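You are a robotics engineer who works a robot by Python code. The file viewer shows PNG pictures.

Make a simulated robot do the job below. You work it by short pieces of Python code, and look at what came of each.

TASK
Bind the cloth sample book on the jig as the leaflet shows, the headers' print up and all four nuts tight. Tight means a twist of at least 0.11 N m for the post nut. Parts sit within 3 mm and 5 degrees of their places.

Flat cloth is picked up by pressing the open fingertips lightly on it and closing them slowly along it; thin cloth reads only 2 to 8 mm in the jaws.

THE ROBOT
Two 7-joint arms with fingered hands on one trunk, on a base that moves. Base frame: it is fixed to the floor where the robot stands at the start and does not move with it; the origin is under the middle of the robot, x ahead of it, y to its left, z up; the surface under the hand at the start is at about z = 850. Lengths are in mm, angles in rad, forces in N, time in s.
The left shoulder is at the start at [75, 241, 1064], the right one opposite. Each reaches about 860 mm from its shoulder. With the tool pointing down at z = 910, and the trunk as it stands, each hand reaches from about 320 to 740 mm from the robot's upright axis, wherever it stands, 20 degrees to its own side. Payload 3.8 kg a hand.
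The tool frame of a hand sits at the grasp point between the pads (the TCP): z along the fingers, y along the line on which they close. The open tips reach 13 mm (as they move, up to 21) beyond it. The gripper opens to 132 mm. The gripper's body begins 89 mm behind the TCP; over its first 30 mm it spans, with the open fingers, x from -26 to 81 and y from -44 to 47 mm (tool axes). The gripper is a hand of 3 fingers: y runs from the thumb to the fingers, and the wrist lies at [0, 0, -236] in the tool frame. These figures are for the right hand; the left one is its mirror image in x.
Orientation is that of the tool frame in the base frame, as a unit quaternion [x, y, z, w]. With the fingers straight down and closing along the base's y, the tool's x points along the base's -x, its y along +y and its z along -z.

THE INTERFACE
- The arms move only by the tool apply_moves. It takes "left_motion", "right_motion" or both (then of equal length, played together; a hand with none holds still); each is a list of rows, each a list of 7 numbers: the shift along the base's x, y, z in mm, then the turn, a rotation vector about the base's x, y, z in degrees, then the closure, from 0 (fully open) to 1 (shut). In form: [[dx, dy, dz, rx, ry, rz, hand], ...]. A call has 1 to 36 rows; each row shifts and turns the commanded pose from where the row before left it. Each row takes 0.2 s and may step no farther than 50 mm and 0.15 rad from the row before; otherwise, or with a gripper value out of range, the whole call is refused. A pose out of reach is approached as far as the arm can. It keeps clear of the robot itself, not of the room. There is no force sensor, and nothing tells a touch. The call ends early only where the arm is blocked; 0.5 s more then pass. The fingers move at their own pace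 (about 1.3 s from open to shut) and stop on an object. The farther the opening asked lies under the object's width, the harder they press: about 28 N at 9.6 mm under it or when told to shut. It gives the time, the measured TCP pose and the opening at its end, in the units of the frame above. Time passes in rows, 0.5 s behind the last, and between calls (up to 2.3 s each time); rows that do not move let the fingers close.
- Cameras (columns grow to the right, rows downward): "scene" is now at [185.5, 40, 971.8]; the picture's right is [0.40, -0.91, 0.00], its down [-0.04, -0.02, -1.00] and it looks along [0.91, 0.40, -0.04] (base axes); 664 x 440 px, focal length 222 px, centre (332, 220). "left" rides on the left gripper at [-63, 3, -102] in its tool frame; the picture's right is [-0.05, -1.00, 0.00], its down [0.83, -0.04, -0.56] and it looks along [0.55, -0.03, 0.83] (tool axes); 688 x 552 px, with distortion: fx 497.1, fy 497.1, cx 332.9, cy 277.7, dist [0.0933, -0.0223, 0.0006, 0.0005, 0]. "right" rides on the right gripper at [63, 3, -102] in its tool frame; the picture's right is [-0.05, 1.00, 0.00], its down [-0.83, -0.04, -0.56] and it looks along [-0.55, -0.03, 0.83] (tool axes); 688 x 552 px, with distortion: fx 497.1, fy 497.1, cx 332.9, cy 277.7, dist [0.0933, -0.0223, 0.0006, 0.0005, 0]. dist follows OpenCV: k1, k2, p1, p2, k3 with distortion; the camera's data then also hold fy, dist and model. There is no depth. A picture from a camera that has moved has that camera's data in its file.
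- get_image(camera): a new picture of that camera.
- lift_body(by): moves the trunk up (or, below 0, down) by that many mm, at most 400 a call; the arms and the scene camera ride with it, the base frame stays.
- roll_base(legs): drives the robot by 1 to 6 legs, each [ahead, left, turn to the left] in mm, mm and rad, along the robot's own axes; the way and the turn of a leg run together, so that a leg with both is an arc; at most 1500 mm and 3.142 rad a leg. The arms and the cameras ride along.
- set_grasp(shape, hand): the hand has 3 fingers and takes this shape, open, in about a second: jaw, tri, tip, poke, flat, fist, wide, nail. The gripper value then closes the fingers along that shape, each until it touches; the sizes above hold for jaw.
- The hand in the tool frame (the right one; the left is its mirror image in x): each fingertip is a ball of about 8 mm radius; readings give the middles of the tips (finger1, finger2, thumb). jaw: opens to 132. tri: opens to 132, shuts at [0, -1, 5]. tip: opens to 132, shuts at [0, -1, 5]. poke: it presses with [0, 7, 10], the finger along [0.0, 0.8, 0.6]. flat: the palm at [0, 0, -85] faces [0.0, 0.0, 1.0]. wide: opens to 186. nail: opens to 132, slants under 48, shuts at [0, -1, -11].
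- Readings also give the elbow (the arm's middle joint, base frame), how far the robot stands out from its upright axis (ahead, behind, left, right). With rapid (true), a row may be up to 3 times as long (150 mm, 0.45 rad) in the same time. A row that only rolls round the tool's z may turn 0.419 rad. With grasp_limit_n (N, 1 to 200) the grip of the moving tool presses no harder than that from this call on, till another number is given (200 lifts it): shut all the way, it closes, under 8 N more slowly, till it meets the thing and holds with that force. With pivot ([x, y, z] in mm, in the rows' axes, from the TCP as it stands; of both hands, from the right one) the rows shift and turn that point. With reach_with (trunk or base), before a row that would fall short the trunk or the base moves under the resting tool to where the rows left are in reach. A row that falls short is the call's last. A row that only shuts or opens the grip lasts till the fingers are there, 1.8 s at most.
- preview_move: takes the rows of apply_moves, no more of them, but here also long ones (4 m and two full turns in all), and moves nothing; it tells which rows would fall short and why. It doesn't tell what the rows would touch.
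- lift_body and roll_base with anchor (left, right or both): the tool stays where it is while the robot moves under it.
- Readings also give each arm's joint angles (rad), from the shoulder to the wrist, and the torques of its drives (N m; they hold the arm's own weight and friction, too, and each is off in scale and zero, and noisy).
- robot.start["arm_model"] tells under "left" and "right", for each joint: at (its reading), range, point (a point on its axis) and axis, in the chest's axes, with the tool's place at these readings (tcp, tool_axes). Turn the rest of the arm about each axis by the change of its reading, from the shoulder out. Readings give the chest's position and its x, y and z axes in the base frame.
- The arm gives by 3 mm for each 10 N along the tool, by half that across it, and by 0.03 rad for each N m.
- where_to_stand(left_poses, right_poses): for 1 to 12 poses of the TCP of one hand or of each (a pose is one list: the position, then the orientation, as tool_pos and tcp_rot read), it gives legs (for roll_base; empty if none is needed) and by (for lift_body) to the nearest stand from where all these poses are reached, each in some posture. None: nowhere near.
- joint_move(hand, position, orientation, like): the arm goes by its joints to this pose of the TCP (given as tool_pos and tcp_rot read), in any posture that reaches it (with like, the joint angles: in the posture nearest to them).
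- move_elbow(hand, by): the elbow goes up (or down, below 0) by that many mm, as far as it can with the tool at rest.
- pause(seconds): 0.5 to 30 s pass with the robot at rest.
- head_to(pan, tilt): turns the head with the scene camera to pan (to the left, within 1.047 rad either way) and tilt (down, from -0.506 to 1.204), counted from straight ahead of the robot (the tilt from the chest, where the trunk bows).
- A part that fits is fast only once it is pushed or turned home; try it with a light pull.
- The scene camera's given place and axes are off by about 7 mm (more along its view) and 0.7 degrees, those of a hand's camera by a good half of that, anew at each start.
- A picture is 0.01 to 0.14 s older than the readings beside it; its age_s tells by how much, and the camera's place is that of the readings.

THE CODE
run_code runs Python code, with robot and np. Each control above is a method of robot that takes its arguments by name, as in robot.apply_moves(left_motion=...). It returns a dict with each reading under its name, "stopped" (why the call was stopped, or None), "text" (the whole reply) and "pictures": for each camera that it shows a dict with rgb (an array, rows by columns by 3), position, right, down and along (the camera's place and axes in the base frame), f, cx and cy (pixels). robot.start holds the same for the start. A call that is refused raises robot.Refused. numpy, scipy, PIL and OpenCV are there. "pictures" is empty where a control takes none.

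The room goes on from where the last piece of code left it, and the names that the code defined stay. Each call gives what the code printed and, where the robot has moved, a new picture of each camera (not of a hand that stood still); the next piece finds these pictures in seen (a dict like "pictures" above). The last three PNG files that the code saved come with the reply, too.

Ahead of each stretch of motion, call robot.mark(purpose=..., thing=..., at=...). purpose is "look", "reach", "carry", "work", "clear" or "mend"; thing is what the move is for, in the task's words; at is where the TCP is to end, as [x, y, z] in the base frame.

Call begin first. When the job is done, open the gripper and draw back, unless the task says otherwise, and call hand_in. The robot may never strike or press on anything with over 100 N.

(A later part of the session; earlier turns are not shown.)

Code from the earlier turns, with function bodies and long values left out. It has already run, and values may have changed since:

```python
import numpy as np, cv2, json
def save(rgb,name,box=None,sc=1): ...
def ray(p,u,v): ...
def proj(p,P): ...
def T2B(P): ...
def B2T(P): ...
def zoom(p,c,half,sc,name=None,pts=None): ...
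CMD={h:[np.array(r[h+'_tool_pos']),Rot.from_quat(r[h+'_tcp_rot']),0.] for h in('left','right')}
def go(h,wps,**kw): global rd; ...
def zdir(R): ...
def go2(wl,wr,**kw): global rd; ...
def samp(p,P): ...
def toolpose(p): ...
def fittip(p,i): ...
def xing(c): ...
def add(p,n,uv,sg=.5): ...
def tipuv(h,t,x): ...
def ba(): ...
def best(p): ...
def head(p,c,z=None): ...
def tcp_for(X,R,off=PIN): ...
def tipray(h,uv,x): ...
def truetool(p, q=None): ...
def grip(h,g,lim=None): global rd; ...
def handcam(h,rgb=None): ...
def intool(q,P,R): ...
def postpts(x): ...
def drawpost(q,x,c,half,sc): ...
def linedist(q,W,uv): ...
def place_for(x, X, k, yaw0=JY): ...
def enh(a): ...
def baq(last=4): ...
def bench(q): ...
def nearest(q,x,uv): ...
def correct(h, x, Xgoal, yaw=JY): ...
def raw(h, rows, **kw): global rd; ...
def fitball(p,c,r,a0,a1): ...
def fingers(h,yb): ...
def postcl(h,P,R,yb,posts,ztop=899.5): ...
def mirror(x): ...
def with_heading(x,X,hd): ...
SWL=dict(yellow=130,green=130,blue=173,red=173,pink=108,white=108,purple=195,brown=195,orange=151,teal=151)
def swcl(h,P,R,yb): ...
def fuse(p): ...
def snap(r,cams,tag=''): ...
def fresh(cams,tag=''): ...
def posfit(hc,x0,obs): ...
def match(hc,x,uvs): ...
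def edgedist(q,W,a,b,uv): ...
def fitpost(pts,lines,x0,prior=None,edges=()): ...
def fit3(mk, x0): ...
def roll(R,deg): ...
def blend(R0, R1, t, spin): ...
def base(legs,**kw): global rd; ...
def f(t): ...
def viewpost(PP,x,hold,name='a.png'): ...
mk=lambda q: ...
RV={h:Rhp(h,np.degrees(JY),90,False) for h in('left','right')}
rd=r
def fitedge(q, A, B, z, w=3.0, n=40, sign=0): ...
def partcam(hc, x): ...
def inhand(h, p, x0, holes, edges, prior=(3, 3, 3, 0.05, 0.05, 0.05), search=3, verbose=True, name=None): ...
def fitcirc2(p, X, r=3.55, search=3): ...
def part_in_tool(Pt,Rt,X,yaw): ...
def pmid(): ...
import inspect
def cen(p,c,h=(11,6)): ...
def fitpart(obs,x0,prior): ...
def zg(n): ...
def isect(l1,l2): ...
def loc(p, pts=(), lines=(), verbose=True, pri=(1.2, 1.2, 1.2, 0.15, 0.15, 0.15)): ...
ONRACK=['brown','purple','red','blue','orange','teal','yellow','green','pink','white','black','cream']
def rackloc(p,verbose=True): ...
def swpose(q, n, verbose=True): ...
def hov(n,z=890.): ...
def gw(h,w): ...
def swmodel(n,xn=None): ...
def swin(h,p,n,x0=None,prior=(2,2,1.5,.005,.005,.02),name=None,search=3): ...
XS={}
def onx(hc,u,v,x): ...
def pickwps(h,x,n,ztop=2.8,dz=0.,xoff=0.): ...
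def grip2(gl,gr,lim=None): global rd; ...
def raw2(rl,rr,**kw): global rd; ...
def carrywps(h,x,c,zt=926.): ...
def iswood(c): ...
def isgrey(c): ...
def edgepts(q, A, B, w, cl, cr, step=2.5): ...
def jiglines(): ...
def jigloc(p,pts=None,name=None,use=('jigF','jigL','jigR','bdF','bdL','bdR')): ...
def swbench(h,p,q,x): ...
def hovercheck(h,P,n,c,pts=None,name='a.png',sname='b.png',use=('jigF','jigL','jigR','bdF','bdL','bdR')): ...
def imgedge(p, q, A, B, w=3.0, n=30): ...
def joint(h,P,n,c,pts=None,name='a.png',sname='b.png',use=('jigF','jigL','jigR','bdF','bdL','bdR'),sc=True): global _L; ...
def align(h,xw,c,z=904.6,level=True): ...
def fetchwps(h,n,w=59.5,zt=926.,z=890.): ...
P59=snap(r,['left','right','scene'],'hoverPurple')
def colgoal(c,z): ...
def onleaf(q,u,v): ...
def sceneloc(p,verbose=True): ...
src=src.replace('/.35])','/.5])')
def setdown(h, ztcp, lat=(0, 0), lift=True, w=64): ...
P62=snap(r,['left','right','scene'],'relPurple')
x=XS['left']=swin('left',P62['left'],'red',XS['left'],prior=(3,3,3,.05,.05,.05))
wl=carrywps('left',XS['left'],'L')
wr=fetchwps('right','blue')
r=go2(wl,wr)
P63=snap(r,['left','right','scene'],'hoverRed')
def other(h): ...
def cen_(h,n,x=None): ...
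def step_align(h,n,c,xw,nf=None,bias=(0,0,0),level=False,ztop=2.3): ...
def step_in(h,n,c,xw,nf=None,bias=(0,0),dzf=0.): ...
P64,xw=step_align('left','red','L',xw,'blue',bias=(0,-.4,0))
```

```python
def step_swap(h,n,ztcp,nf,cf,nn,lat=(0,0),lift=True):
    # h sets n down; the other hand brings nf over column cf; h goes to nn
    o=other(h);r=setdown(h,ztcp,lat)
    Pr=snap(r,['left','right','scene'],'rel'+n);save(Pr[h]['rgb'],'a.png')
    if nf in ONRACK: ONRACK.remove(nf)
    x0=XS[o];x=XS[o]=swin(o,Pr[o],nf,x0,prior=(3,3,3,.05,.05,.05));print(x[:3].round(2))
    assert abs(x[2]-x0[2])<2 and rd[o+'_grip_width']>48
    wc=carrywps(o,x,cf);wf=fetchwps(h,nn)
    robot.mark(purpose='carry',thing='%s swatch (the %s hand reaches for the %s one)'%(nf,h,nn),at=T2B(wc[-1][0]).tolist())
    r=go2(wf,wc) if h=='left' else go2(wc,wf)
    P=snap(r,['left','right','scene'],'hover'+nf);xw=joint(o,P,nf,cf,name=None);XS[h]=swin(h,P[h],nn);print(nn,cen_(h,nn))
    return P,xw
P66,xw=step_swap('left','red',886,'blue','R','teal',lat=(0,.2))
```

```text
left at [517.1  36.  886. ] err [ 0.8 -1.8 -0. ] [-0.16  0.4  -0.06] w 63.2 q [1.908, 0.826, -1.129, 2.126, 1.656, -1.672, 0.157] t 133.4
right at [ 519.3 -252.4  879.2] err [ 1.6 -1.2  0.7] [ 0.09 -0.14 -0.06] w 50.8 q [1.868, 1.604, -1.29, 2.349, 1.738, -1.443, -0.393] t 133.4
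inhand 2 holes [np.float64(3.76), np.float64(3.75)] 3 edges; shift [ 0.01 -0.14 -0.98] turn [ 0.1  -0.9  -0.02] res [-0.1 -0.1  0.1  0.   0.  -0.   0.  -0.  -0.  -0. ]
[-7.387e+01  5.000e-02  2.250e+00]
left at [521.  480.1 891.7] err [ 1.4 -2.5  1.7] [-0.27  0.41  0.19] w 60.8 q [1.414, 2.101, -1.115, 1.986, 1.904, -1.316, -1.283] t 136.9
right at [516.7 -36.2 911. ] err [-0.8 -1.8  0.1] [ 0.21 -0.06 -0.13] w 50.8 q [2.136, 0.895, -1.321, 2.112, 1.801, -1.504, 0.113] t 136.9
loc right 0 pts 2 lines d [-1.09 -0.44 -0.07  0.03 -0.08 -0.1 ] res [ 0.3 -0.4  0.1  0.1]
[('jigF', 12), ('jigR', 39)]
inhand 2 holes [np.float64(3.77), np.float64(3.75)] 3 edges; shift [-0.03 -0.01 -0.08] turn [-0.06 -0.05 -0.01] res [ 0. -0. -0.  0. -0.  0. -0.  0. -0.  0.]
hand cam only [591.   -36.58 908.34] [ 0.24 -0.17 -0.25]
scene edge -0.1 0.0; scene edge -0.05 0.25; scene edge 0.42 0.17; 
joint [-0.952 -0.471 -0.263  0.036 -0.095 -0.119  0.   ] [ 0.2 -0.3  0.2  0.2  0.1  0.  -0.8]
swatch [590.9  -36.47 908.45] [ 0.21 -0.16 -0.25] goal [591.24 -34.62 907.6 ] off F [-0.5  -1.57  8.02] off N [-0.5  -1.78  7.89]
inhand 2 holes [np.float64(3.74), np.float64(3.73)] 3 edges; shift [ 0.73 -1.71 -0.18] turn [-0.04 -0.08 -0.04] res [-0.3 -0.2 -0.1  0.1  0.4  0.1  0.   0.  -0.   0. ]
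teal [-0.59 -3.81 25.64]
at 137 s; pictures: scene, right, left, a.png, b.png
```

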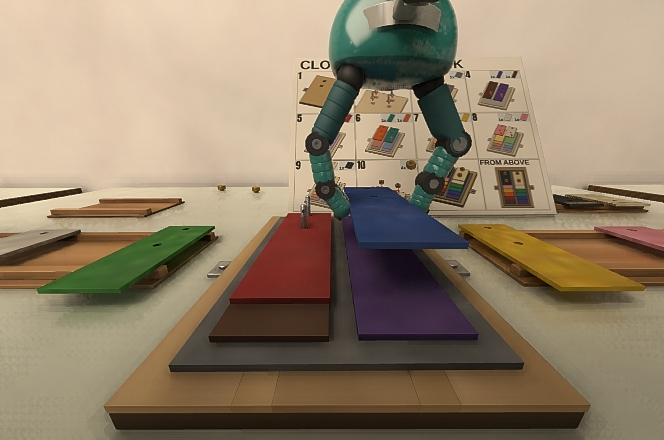

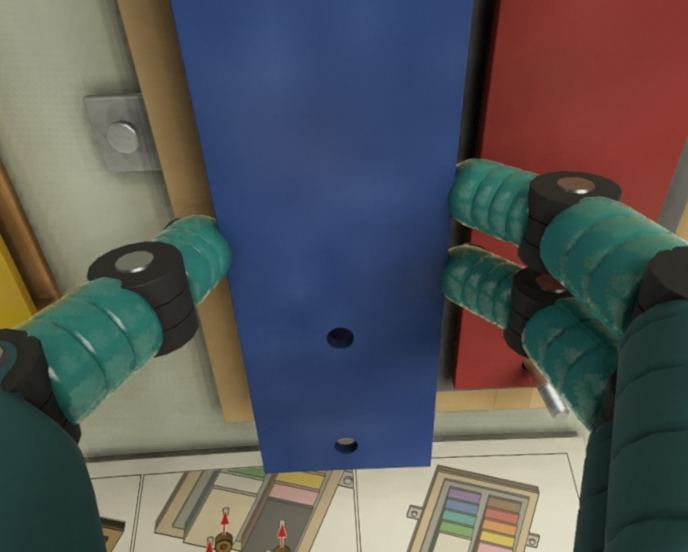

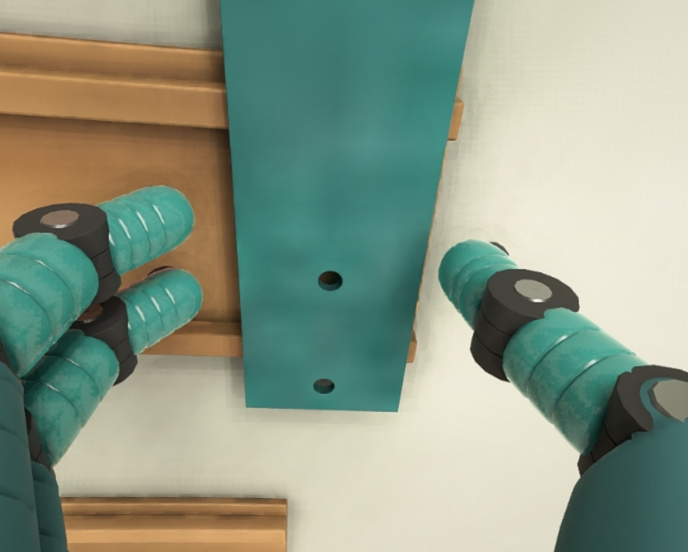

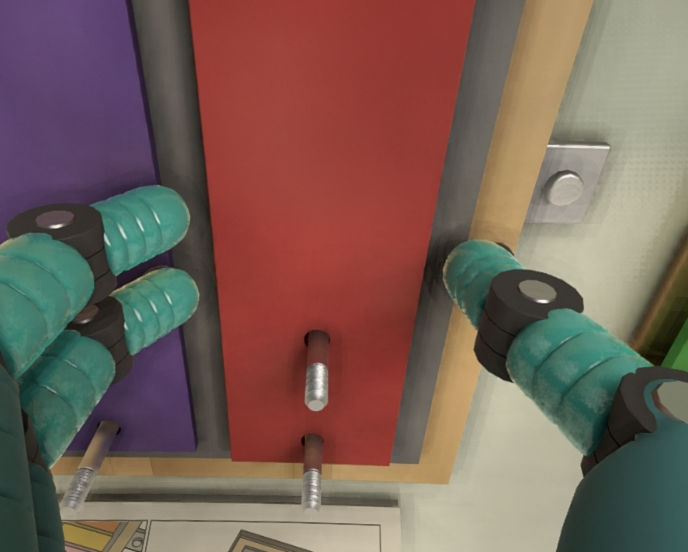

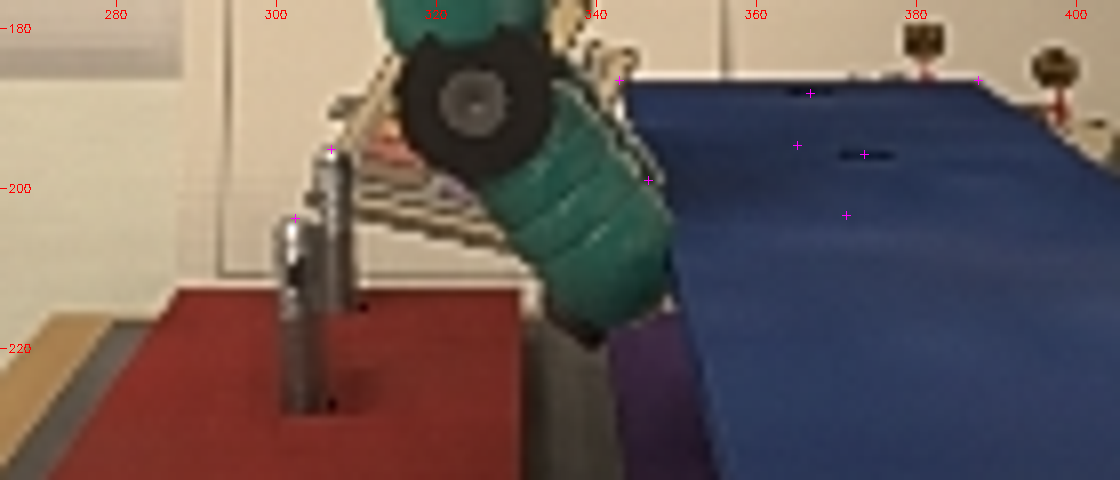

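```python
def stacktop(P,c,L,z0):
    ps=P['scene'];qs=bench(sceneloc(ps,False));g=colgoal(c,z0);o=[]
    for U in(g[0]+12,g[0]+12-L):
        uv,m,e=imgedge(ps,qs,np.array([U,g[1]+20,z0]),np.array([U,g[1]-20,z0]),2.5 if U>590 else 5);d=ray(qs,*uv);o.append(round(float((qs['position']+d*(U-qs['position'][0])/d[0])[2]),2))
    return o
print('red',stacktop(P66,'L',173,874),'purple',stacktop(P63,'R',195,871),'brown',stacktop(P59,'L',195,871))
P67,xw=step_align('right','blue','R',xw,'teal',bias=(-.3,0,0))
```

```text
red [875.08, 875.31] purple [871.61, 871.09] brown [871.14, 870.97]
shift [ 0.34  1.85 -3.85] turn [0. 0. 0.]
left teal shift [ -0.57   4.11 -23.34] yaw -0.12
left at [518.6 484.8 869.1] err [-0.3 -1.9  2.4] [-0.18  0.27  0.19] w 60.7 q [1.379, 2.093, -1.152, 1.99, 1.881, -1.25, -1.292] t 138.4
right at [516.5 -33.7 906.4] err [-0.9 -1.2 -0.7] [ 0.21 -0.06 -0.13] w 50.8 q [2.129, 0.887, -1.326, 2.105, 1.789, -1.501, 0.115] t 138.4
loc right 0 pts 2 lines d [-1.26 -0.3  -0.14  0.01 -0.09 -0.07] res [ 0.3 -0.4  0.   0.1]
[('jigF', 13), ('jigR', 35)]
inhand 2 holes [np.float64(3.74), np.float64(3.77)] 3 edges; shift [ 0.09 -0.02 -0.07] turn [-0.09  0.   -0.03] res [-0.2 -0.2  0.3  0.2  0.4 -0.3 -0.5  0.1  0.   0.2]
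hand cam only [591.37 -34.73 903.87] [ 0.18 -0.22 -0.26]
scene edge 0.1 0.15; scene edge -0.15 0.4; scene edge 0.37 0.15; 
joint [-1.175 -0.273 -0.114  0.018 -0.108 -0.084  0.   ] [ 0.2 -0.3  0.1  0.3 -0.1 -0.8]
swatch [591.46 -34.68 903.8 ] [ 0.16 -0.21 -0.26] goal [591.24 -34.62 907.6 ] off F [0.06 0.22 3.37] off N [0.06 0.02 3.2 ]
inhand 2 holes [np.float64(3.75), np.float64(3.73)] 3 edges; shift [ 0.28 -2.15  0.52] turn [-0.05  0.04  0.09] res [-0.2  0.2  0.1 -0.1  0.1 -0.1  0.  -0.1 -0.   0.3]
teal centre in tool [0.86 0.04 3.42]
at 138 s; pictures: scene, right, left, b.png
```

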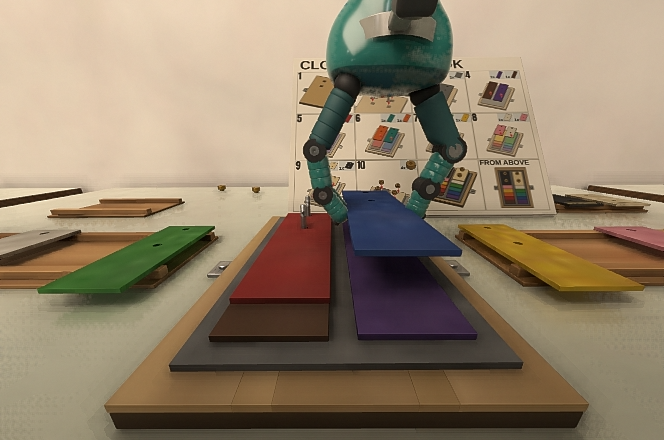

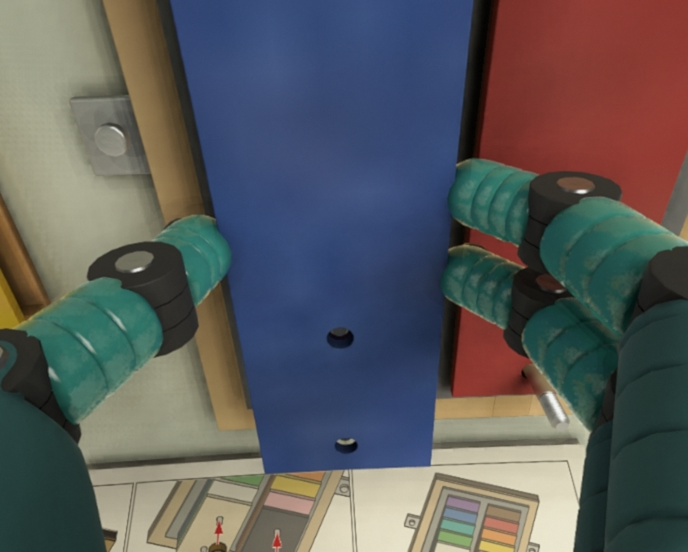

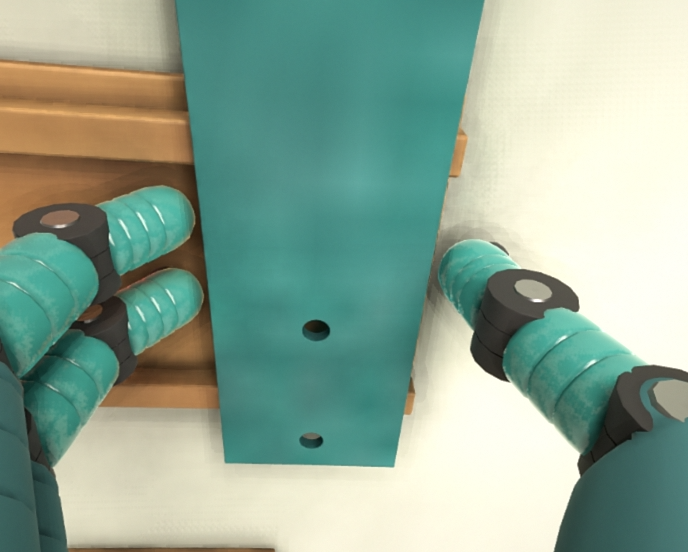

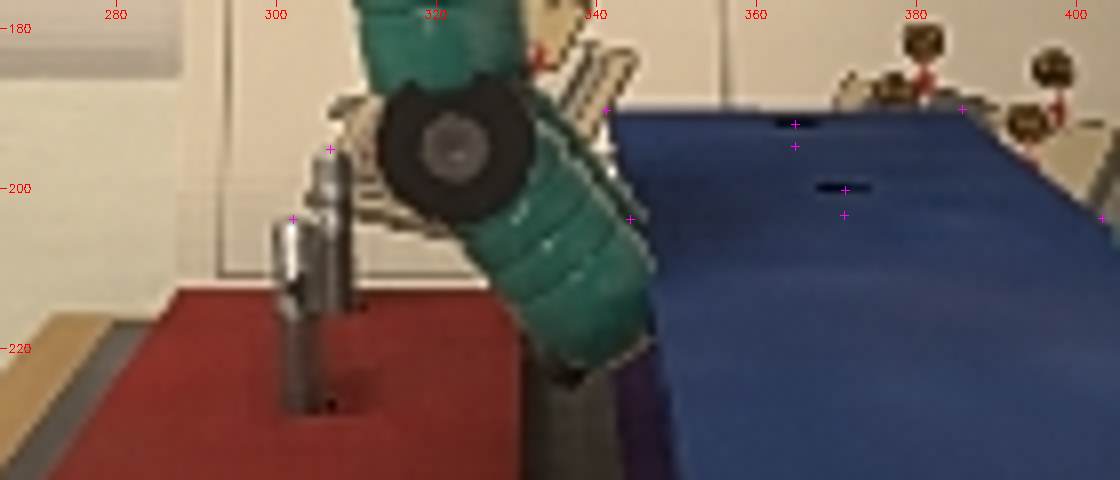

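```python
src2=inspect.getsource(align).replace('z=904.6','z=905.5');exec(src2)
P68=step_in('right','blue','R',xw,'teal',bias=(0,0),dzf=-.3)
```

```text
corr [-0.22  0.06]
left at [519.8 484.3 868.3] err [ 0.9 -2.4  1.9] [-0.27  0.41  0.19] w 52.7 q [1.379, 2.093, -1.154, 1.988, 1.883, -1.246, -1.293] t 139.5
right at [517.3 -33.5 898.4] err [ 0.  -1.1 -0.3] [ 0.21 -0.06 -0.13] w 50.8 q [2.115, 0.881, -1.335, 2.11, 1.77, -1.491, 0.12] t 139.5
inhand 2 holes [np.float64(3.75), np.float64(3.73)] 3 edges; shift [-0.26 -0.34 -0.5 ] turn [ 0.33 -0.03  0.04] res [-0.  0.  0. -0. -0. -0.  0. -0.  0.  0.]
teal centre in tool [ 0.6  -0.26  2.95] [[-12.6, 35.4, 5.1], [12.1, 35.2, 5.2], [-0.2, -35.0, 4.1]]
at 139 s; pictures: scene, right, left, a.png
```

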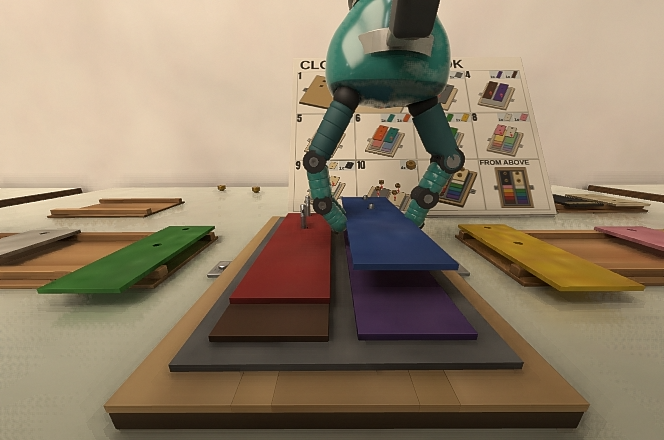

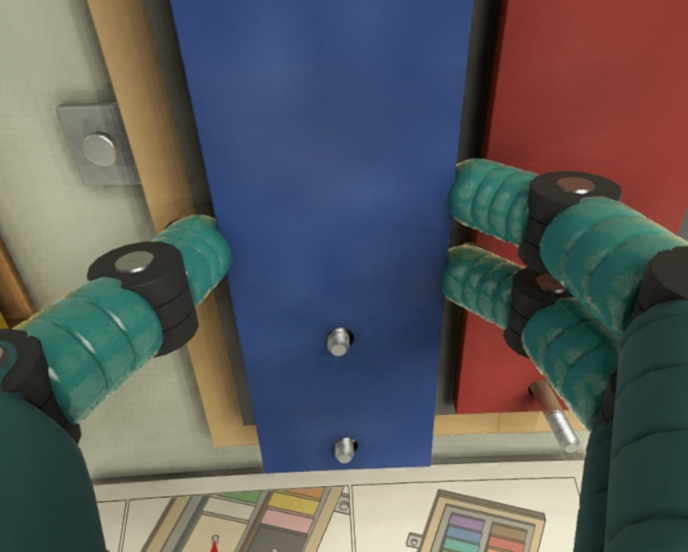

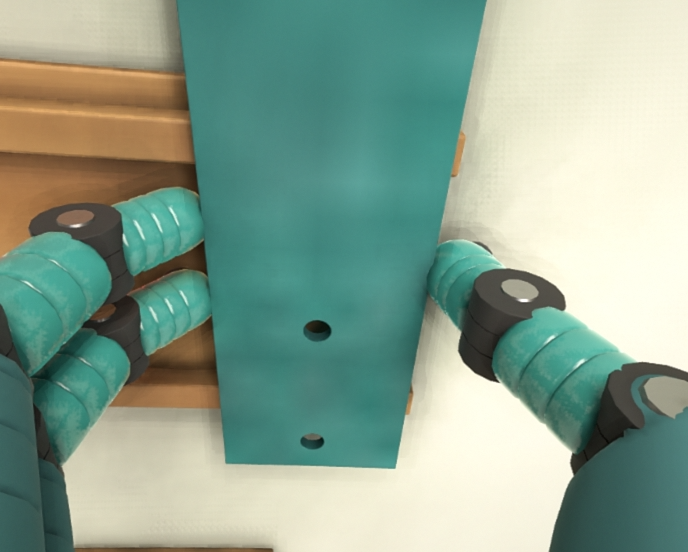

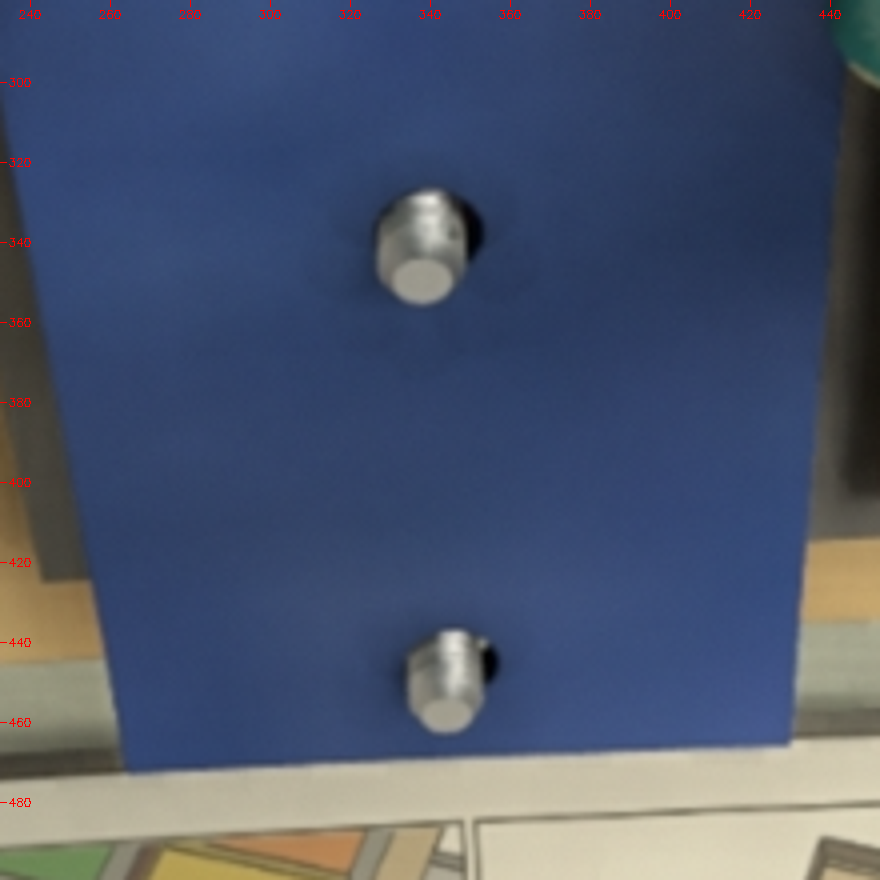

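```python
_cw=inspect.getsource(carrywps).replace('907.6','908.6');exec(_cw)
P69,xw=step_swap('right','blue',890.6,'teal','R','orange',lat=(0,-.4))
```

```text
left at [519.8 485.6 879.8] err [ 0.8 -1.   1.4] [-0.15  0.38  0.05] w 51.4 q [1.389, 2.103, -1.134, 1.986, 1.894, -1.276, -1.295] t 141.2
right at [517.6 -33.8 890.5] err [ 0.3 -1.  -0.1] [ 0.21 -0.06 -0.13] w 62.9 q [2.101, 0.878, -1.344, 2.112, 1.751, -1.482, 0.122] t 141.2
inhand 2 holes [np.float64(3.76), np.float64(3.73)] 3 edges; shift [-0.02  0.63  0.2 ] turn [0.15 0.21 0.05] res [-0.2  0.  -0.1  0.1  0.4 -0.  -0.   0.1  0.2  0. ]
[64.08  0.38  2.71]
left at [527.4 -38.3 913. ] err [ 0.2 -4.4  1.5] [-0.    0.52  0.24] w 51.3 q [2.019, 0.614, -1.133, 1.899, 1.682, -1.707, 0.169] t 144.9
right at [ 516.1 -483.7  890.5] err [-0.6 -2.7  0.5] [-0.11  0.02 -0.06] w 59.5 q [1.819, 2.084, -1.464, 2.0, 1.829, -1.384, -1.257] t 144.9
loc left 0 pts 3 lines d [ 0.64 -0.56  0.06  0.06  0.11 -0.09] res [-0.1 -0.   0.3 -0.3  0.4 -0.5]
[('jigF', 23), ('jigL', 13), ('jigR', 34)]
inhand 2 holes [np.float64(3.77), np.float64(3.73)] 3 edges; shift [0.3  0.01 0.13] turn [-0.09  0.06 -0.04] res [-0.4  0.   0.1  0.1  0.7 -0.1  0.   0.1  0.3  0.1]
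hand cam only [591.48 -37.97 908.93] [-0.02  0.57 -0.07]
scene edge -0.05 0.05; scene edge -0.2 0.25; scene edge -1.78 0.25; 
joint [ 0.471 -0.626  0.022  0.051  0.144 -0.063 -0.001] [ 0.1 -0.2  0.3 -0.3  0.1 -0.9 -0.1  0.1  3.8]
swatch [591.28 -38.09 909.07] [ 0.02  0.56 -0.08] goal [591.24 -34.62 907.6 ] off F [-0.12 -3.19  8.64] off N [-0.11 -3.53  9.08]
inhand 2 holes [np.float64(3.72), np.float64(3.69)] 3 edges; shift [-0.01 -0.38 -0.14] turn [-0.04 -0.13  0.03] res [-0.2 -0.3 -0.1  0.2  0.5  0.1 -0.  -0.  -0.   0. ]
orange [ 0.24  0.69 25.12]
at 145 s; pictures: scene, right, left, a.png, b.png
```

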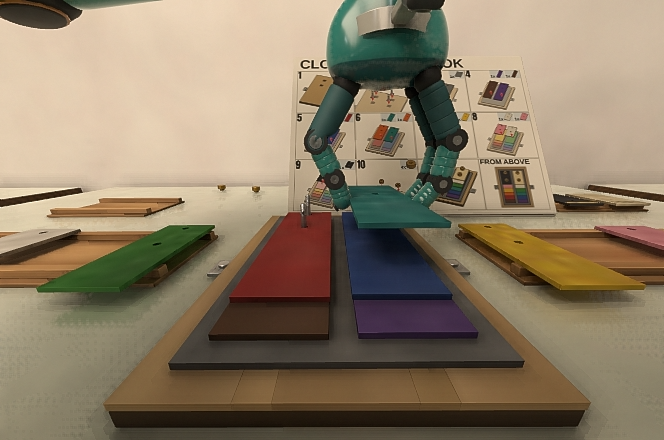

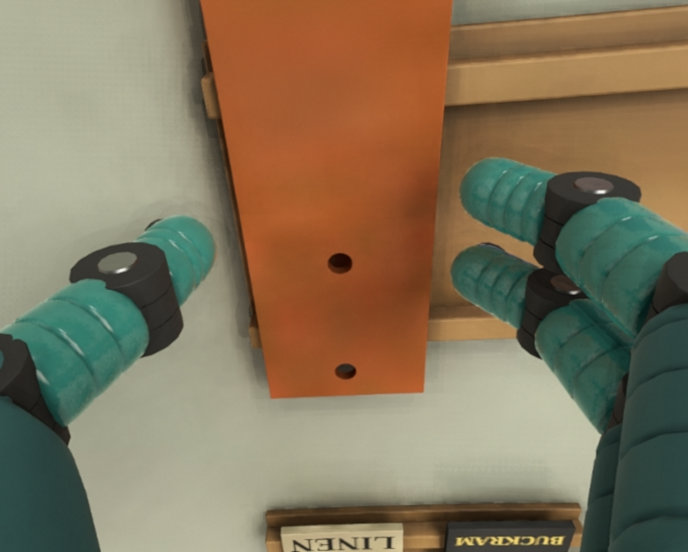

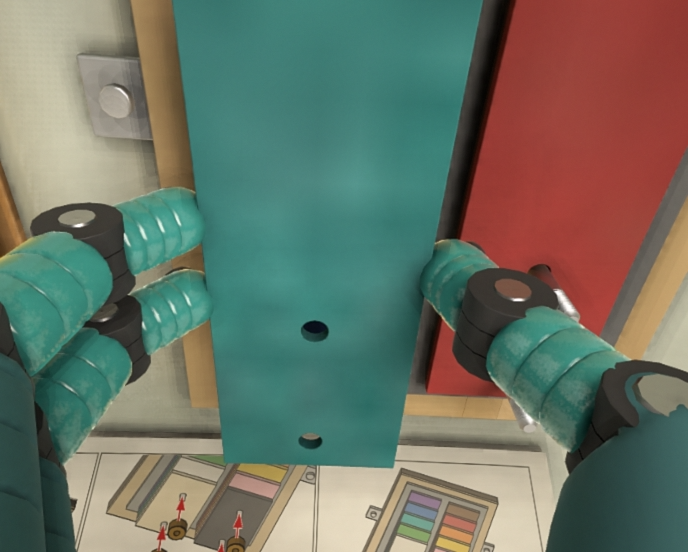

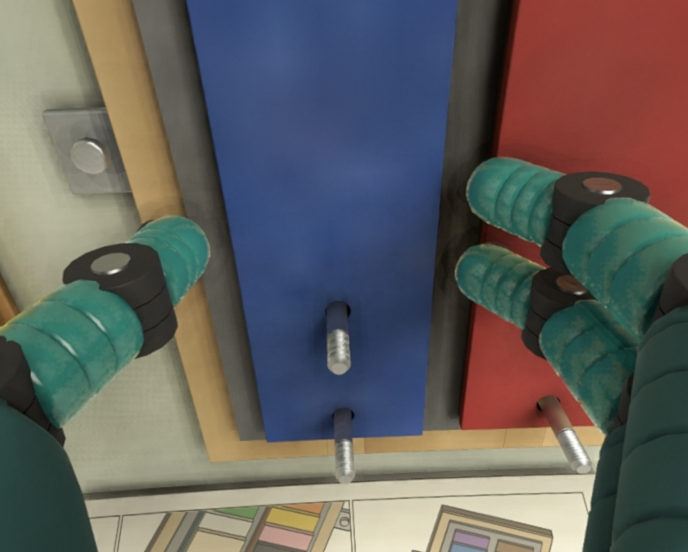

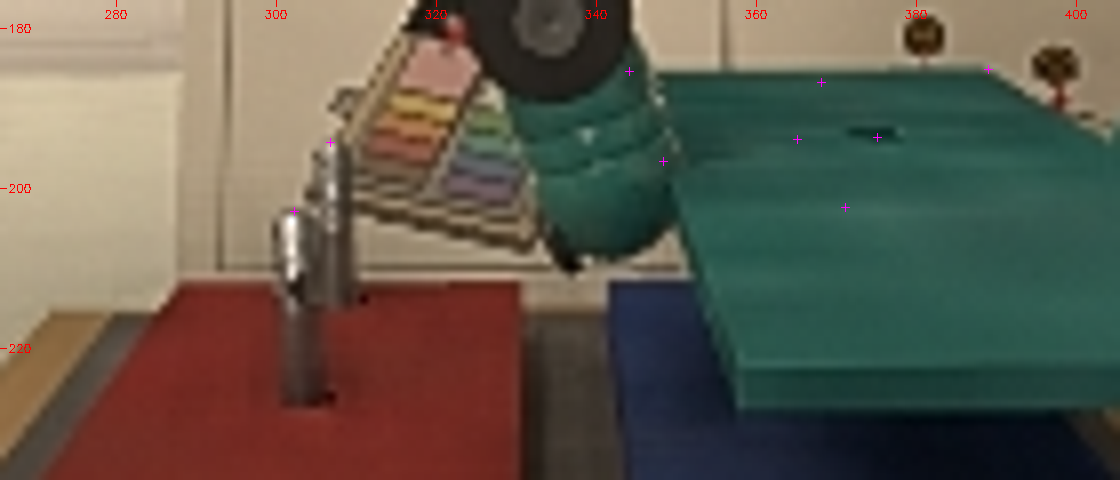

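```python
src=src.replace('if e<.35 and sc','if e<.35 and abs(m)<1.1 and sc');exec(src)
xw=joint('left',P69,'teal','R',name=None,sname=None)
P70,xw=step_align('left','teal','R',xw,'orange',bias=(0,-.1,0))
```

```text
loc left 0 pts 3 lines d [ 0.64 -0.56  0.06  0.06  0.11 -0.09] res [-0.1 -0.   0.3 -0.3  0.4 -0.5]
[('jigF', 23), ('jigL', 13), ('jigR', 34)]
inhand 2 holes [np.float64(3.77), np.float64(3.73)] 3 edges; shift [-0.   -0.01  0.  ] turn [0.01 0.01 0.01] res [-0.3 -0.   0.   0.1  0.7 -0.1 -0.1  0.2  0.3  0.1]
hand cam only [591.48 -37.97 908.93] [-0.01  0.58 -0.06]
scene edge -0.05 0.05; scene edge -0.2 0.22; scene edge -1.78 0.25; 
joint [ 0.668 -0.571  0.019  0.062  0.107 -0.091 -0.   ] [-0.1 -0.   0.3 -0.3  0.4 -0.6 -0.   0.3]
swatch [591.39 -37.97 909.01] [-0.02  0.58 -0.07] goal [591.24 -34.62 907.6 ] off F [-0.01 -3.07  8.58] off N [-0.01 -3.41  9.04]
shift [-0.14  3.34 -3.51] turn [0. 0. 0.]
right orange shift [ -0.23   0.39 -22.82] yaw 0.13
left at [526.8 -31.2 909. ] err [-0.3 -0.5  1. ] [-0.    0.52  0.24] w 51.3 q [2.007, 0.628, -1.134, 1.915, 1.676, -1.702, 0.168] t 146.3
right at [ 516.9 -481.1  868.8] err [ 0.3 -0.5  1.6] [-0.11  0.02 -0.17] w 59.4 q [1.78, 2.072, -1.496, 2.011, 1.805, -1.314, -1.25] t 146.3
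loc left 0 pts 3 lines d [-1.3   0.    0.31  0.03 -0.01 -0.03] res [-0.2  0.2 -0.1 -0.1  0.4 -0.4]
[('jigF', 24), ('jigL', 14), ('jigR', 34)]
inhand 2 holes [np.float64(3.76), np.float64(3.74)] 3 edges; shift [-0.03 -0.01 -0.02] turn [ 0.08 -0.01  0.02] res [-0.2 -0.   0.2  0.   0.  -0.1  0.  -0.1  0.   0. ]
hand cam only [591.58 -32.87 905.17] [-0.05  0.55 -0.02]
scene edge -0.0 0.05; scene edge -1.45 0.6; scene edge -1.73 0.27; 
joint [-1.299  0.005  0.312  0.029 -0.007 -0.034  0.   ] [-0.2  0.2 -0.1 -0.1  0.4 -0.4 -0. ]
swatch [591.58 -32.87 905.17] [-0.05  0.55 -0.02] goal [591.24 -34.62 907.6 ] off F [0.18 2.03 4.73] off N [0.18 1.65 5.16]
inhand 2 holes [np.float64(3.72), np.float64(3.71)] 3 edges; shift [-0.81 -0.03  0.74] turn [-0.04 -0.06  0.01] res [-0.2 -0.2 -0.1  0.1  0.5  0.1 -0.1  0.  -0.  -0. ]
orange centre in tool [-0.11  0.02  3.48]
at 146 s; pictures: scene, right, left, b.png
```

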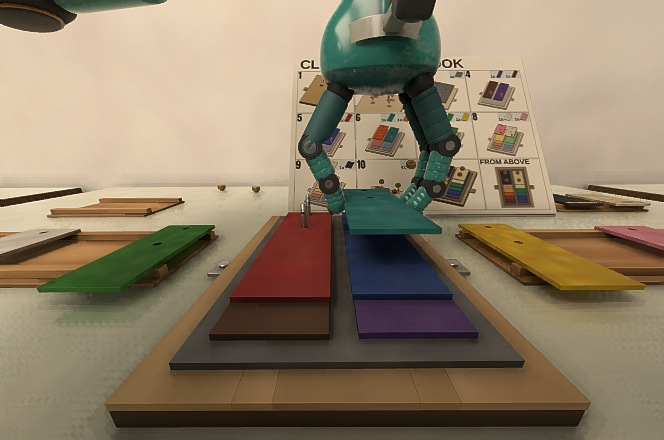

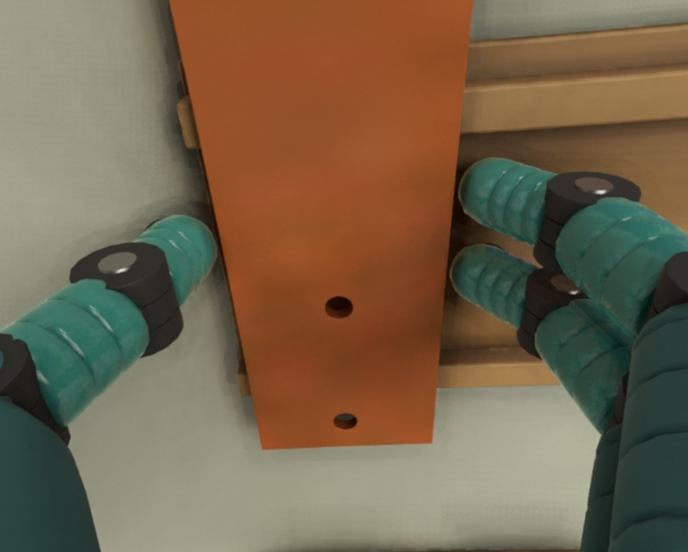

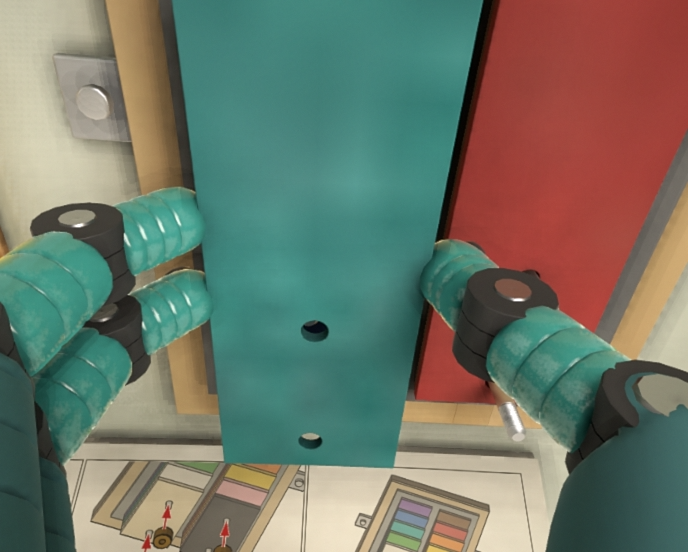

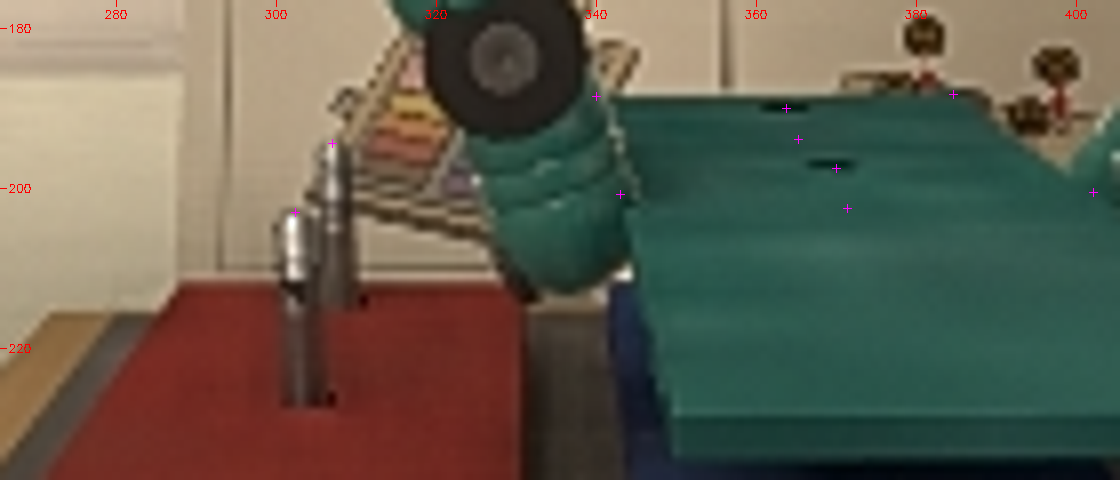

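```python
gr=CMD['right'][2]
r=raw2([[-.2,-1.6,0,0,0,-.15,1],[0,0,0,0,0,0,1]],[[0,0,-.4,0,0,0,gr],[0,0,0,0,0,0,1]],grasp_limit_n=10)
P71=snap(r,['scene','left','right'],'align2teal');xw=joint('left',P71,'teal','R',name=None)
XS['right']=swin('right',P71['right'],'orange',XS['right'],prior=(3,3,3,.05,.05,.05));print(cen_('right','orange'))
```

```text
left at [526.3 -33.3 908.5] err [-0.6 -1.1  0.5] [-0.07  0.18  0.03] w 51.3 q [2.009, 0.621, -1.136, 1.913, 1.67, -1.702, 0.168] t 147.4
right at [ 517.  -481.2  868.5] err [ 0.5 -0.6  1.7] [ 0.25  0.07 -0.06] w 51.9 q [1.78, 2.073, -1.497, 2.009, 1.808, -1.312, -1.253] t 147.4
loc left 0 pts 3 lines d [-0.71  0.2   0.3   0.01  0.01 -0.02] res [-0.1  0.2  0.1 -0.2  0.3 -0.3]
[('jigF', 20), ('jigL', 12), ('jigR', 35)]
inhand 2 holes [np.float64(3.75), np.float64(3.74)] 3 edges; shift [-0.02 -0.01 -0.03] turn [ 0.05 -0.02  0.01] res [-0.1 -0.   0.1  0.   0.  -0.   0.  -0.  -0.  -0. ]
hand cam only [591.15 -35.21 905.47] [-0.1   0.19 -0.32]
scene edge 0.12 0.07; scene edge -0.6 0.55; scene edge -1.9 0.25; 
joint [-0.735  0.212  0.324  0.006  0.013 -0.021  0.   ] [-0.1  0.2  0.1 -0.2  0.3 -0.3 -0.2]
swatch [591.21 -35.22 905.42] [-0.09  0.19 -0.32] goal [591.24 -34.62 907.6 ] off F [-0.19 -0.32  4.99] off N [-0.19 -0.47  5.14]
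inhand 2 holes [np.float64(3.71), np.float64(3.67)] 3 edges; shift [ 0.04  0.28 -0.39] turn [-0.46 -0.08 -0.14] res [-0.2 -0.2 -0.   0.1  0.5 -0.1 -0.   0.1  0.1 -0.1]
[-0.06  0.44  3.17]
at 147 s; pictures: scene, right, b.png
```

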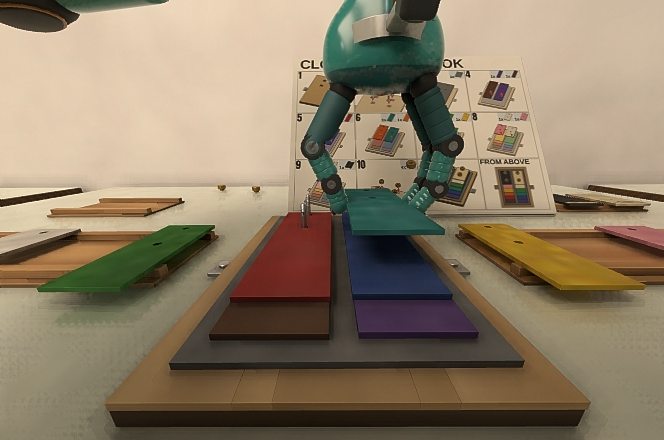

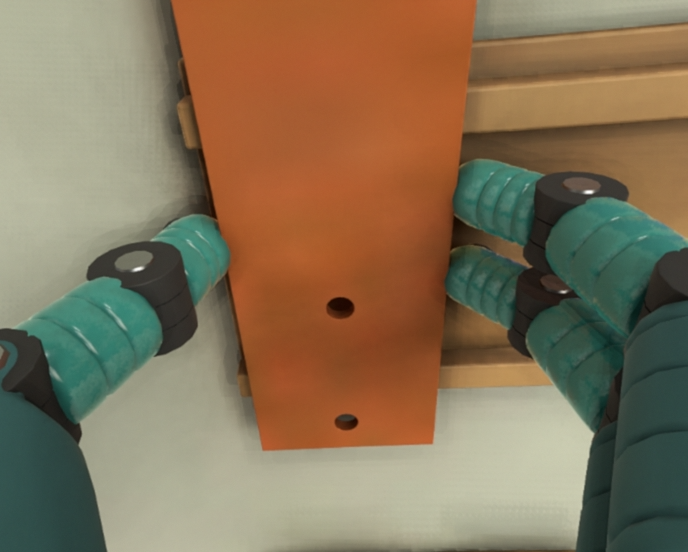

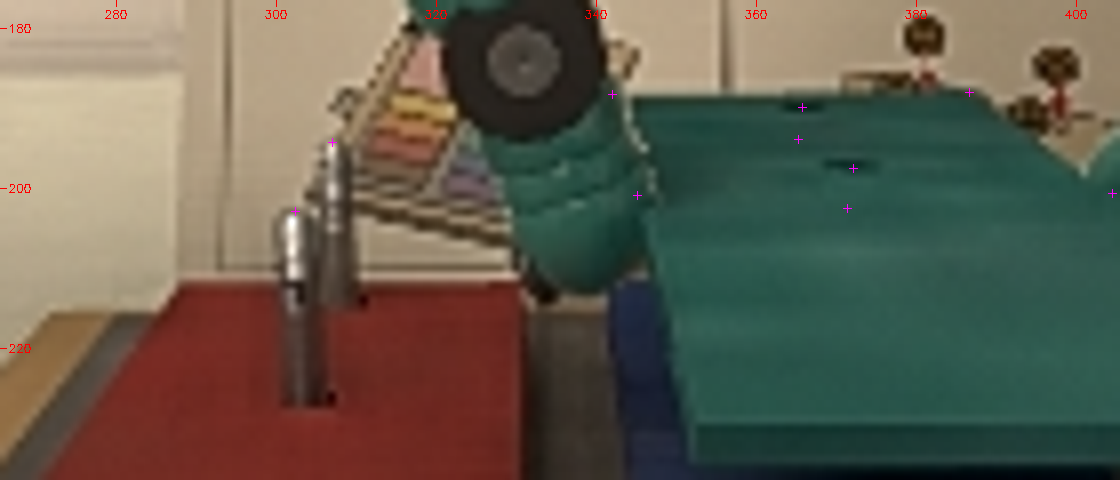

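```python
P72=step_in('left','teal','R',xw,None,bias=(0,-.5))
```

```text
corr [0.03 0.1 ]
left at [526.3 -33.5 899.2] err [-0.5 -1.3  1.2] [-0.07  0.18  0.03] w 51.3 q [1.991, 0.621, -1.148, 1.92, 1.649, -1.689, 0.166] t 148.4
at 148 s; pictures: scene, left, a.png
```

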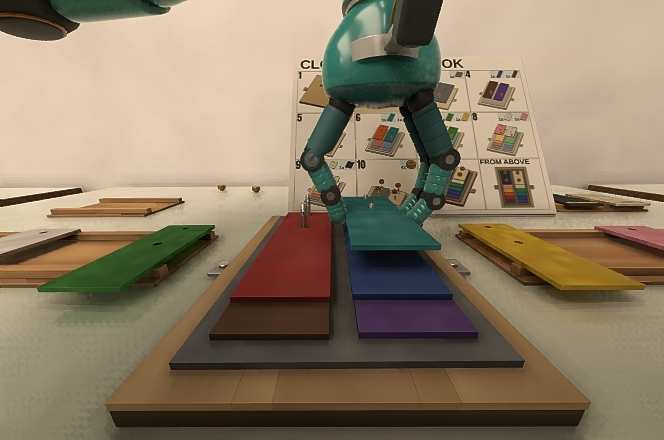

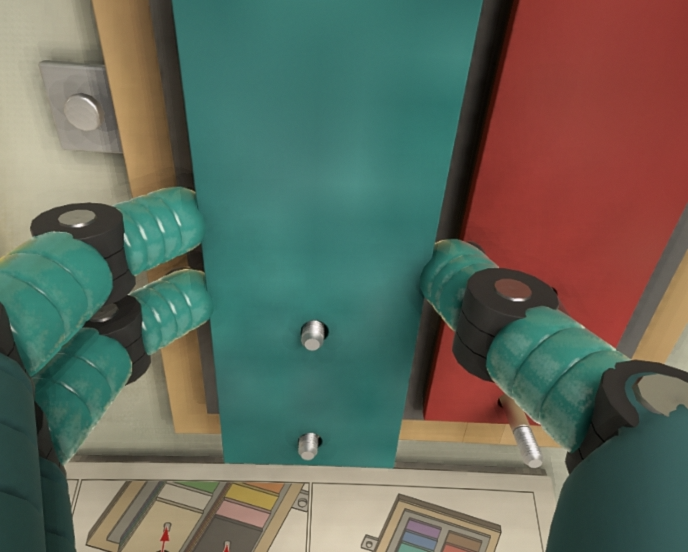

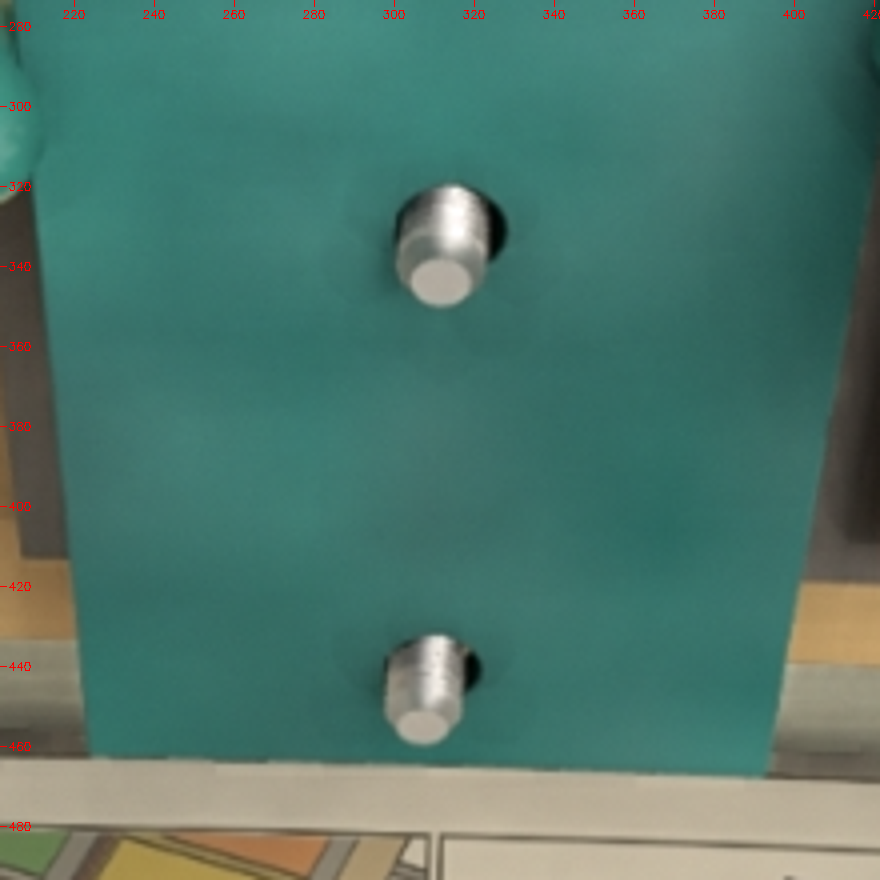

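```python
r=setdown('left',890.,(0,-.4))
P73=snap(r,['left','right','scene'],'relteal');save(P73['left']['rgb'],'a.png');ONRACK.remove('orange')
x0=XS['right'];x=XS['right']=swin('right',P73['right'],'orange',x0,prior=(3,3,3,.05,.05,.05));print(x[:3].round(2))
assert abs(x[2]-x0[2])<2 and rd['right_grip_width']>48
wc=carrywps('right',x,'L');P0=B2T(CMD['left'][0])
wf=[(np.r_[P0[:2],920],None,None,22),(np.r_[P0[0]-2,P0[1]+70,927],RV['left'],None),((519,225,920),None,gw('left',59.5),30)]
robot.mark(purpose='carry',thing='orange swatch (the left hand makes room and reaches for the green one)',at=T2B(wc[-1][0]).tolist())
r=go2(wf,wc)
P74=snap(r,['left','right','scene'],'hoverorange');xw=joint('right',P74,'orange','L',name=None)
```

```text
left at [527.7 -35.  891. ] err [ 0.9 -2.4  1. ] [-0.07  0.18  0.03] w 62.6 q [1.979, 0.616, -1.159, 1.916, 1.634, -1.681, 0.164] t 150.1
right at [ 516.4 -483.1  878.6] err [-0.1 -2.6 -0.2] [-0.09  0.14  0.05] w 51.1 q [1.791, 2.079, -1.473, 2.005, 1.817, -1.347, -1.253] t 150.1
inhand 2 holes [np.float64(3.74), np.float64(3.69)] 3 edges; shift [ 0.01  0.01 -1.31] turn [-0.24 -0.99  0.04] res [-0.3 -0.2  0.   0.1  0.5 -0.1 -0.1  0.1  0.1 -0. ]
[-63.55   0.46   1.63]
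left at [518.5 223.9 920.7] err [-0.5 -1.1  0.7] [-0.04  0.36 -0.06] w 59.9 q [1.691, 1.47, -0.899, 2.313, 1.82, -1.669, -0.29] t 153.8
right at [526.8  34.1 914.1] err [-0.7 -1.2  2.6] [-0.    0.17 -0.12] w 51.3 q [2.175, 0.675, -1.33, 1.899, 1.799, -1.517, 0.127] t 153.8
loc right 0 pts 2 lines d [-0.87 -0.28  0.3   0.01 -0.04  0.  ] res [-0.   0.  -0.  -0.1]
[('jigF', 21), ('jigL', 33)]
inhand 2 holes [np.float64(3.77), np.float64(3.69)] 3 edges; shift [-0.22  0.02 -0.18] turn [ 0.05 -0.04  0.04] res [-0.1  0.  -0.3  0.2  0.8 -0.  -0.1  0.3  0.4  0.1]
hand cam only [591.12  33.83 909.52] [ 0.19  0.22 -0.27]
scene edge -0.45 0.05; scene edge 0.55 0.05; scene edge 0.1 0.0; 
joint [-0.962 -0.393 -0.289  0.017 -0.051 -0.004 -0.001] [-0.2  0.  -0.2 -0.2  0.2 -0.5 -0.4]
swatch [590.56  33.72 910.06] [ 0.17  0.23 -0.27] goal [590.99  35.47 907.6 ] off F [-0.04 -1.78  9.63] off N [-0.24 -1.57  9.81]
at 154 s; pictures: scene, right, left, a.png, b.png
```

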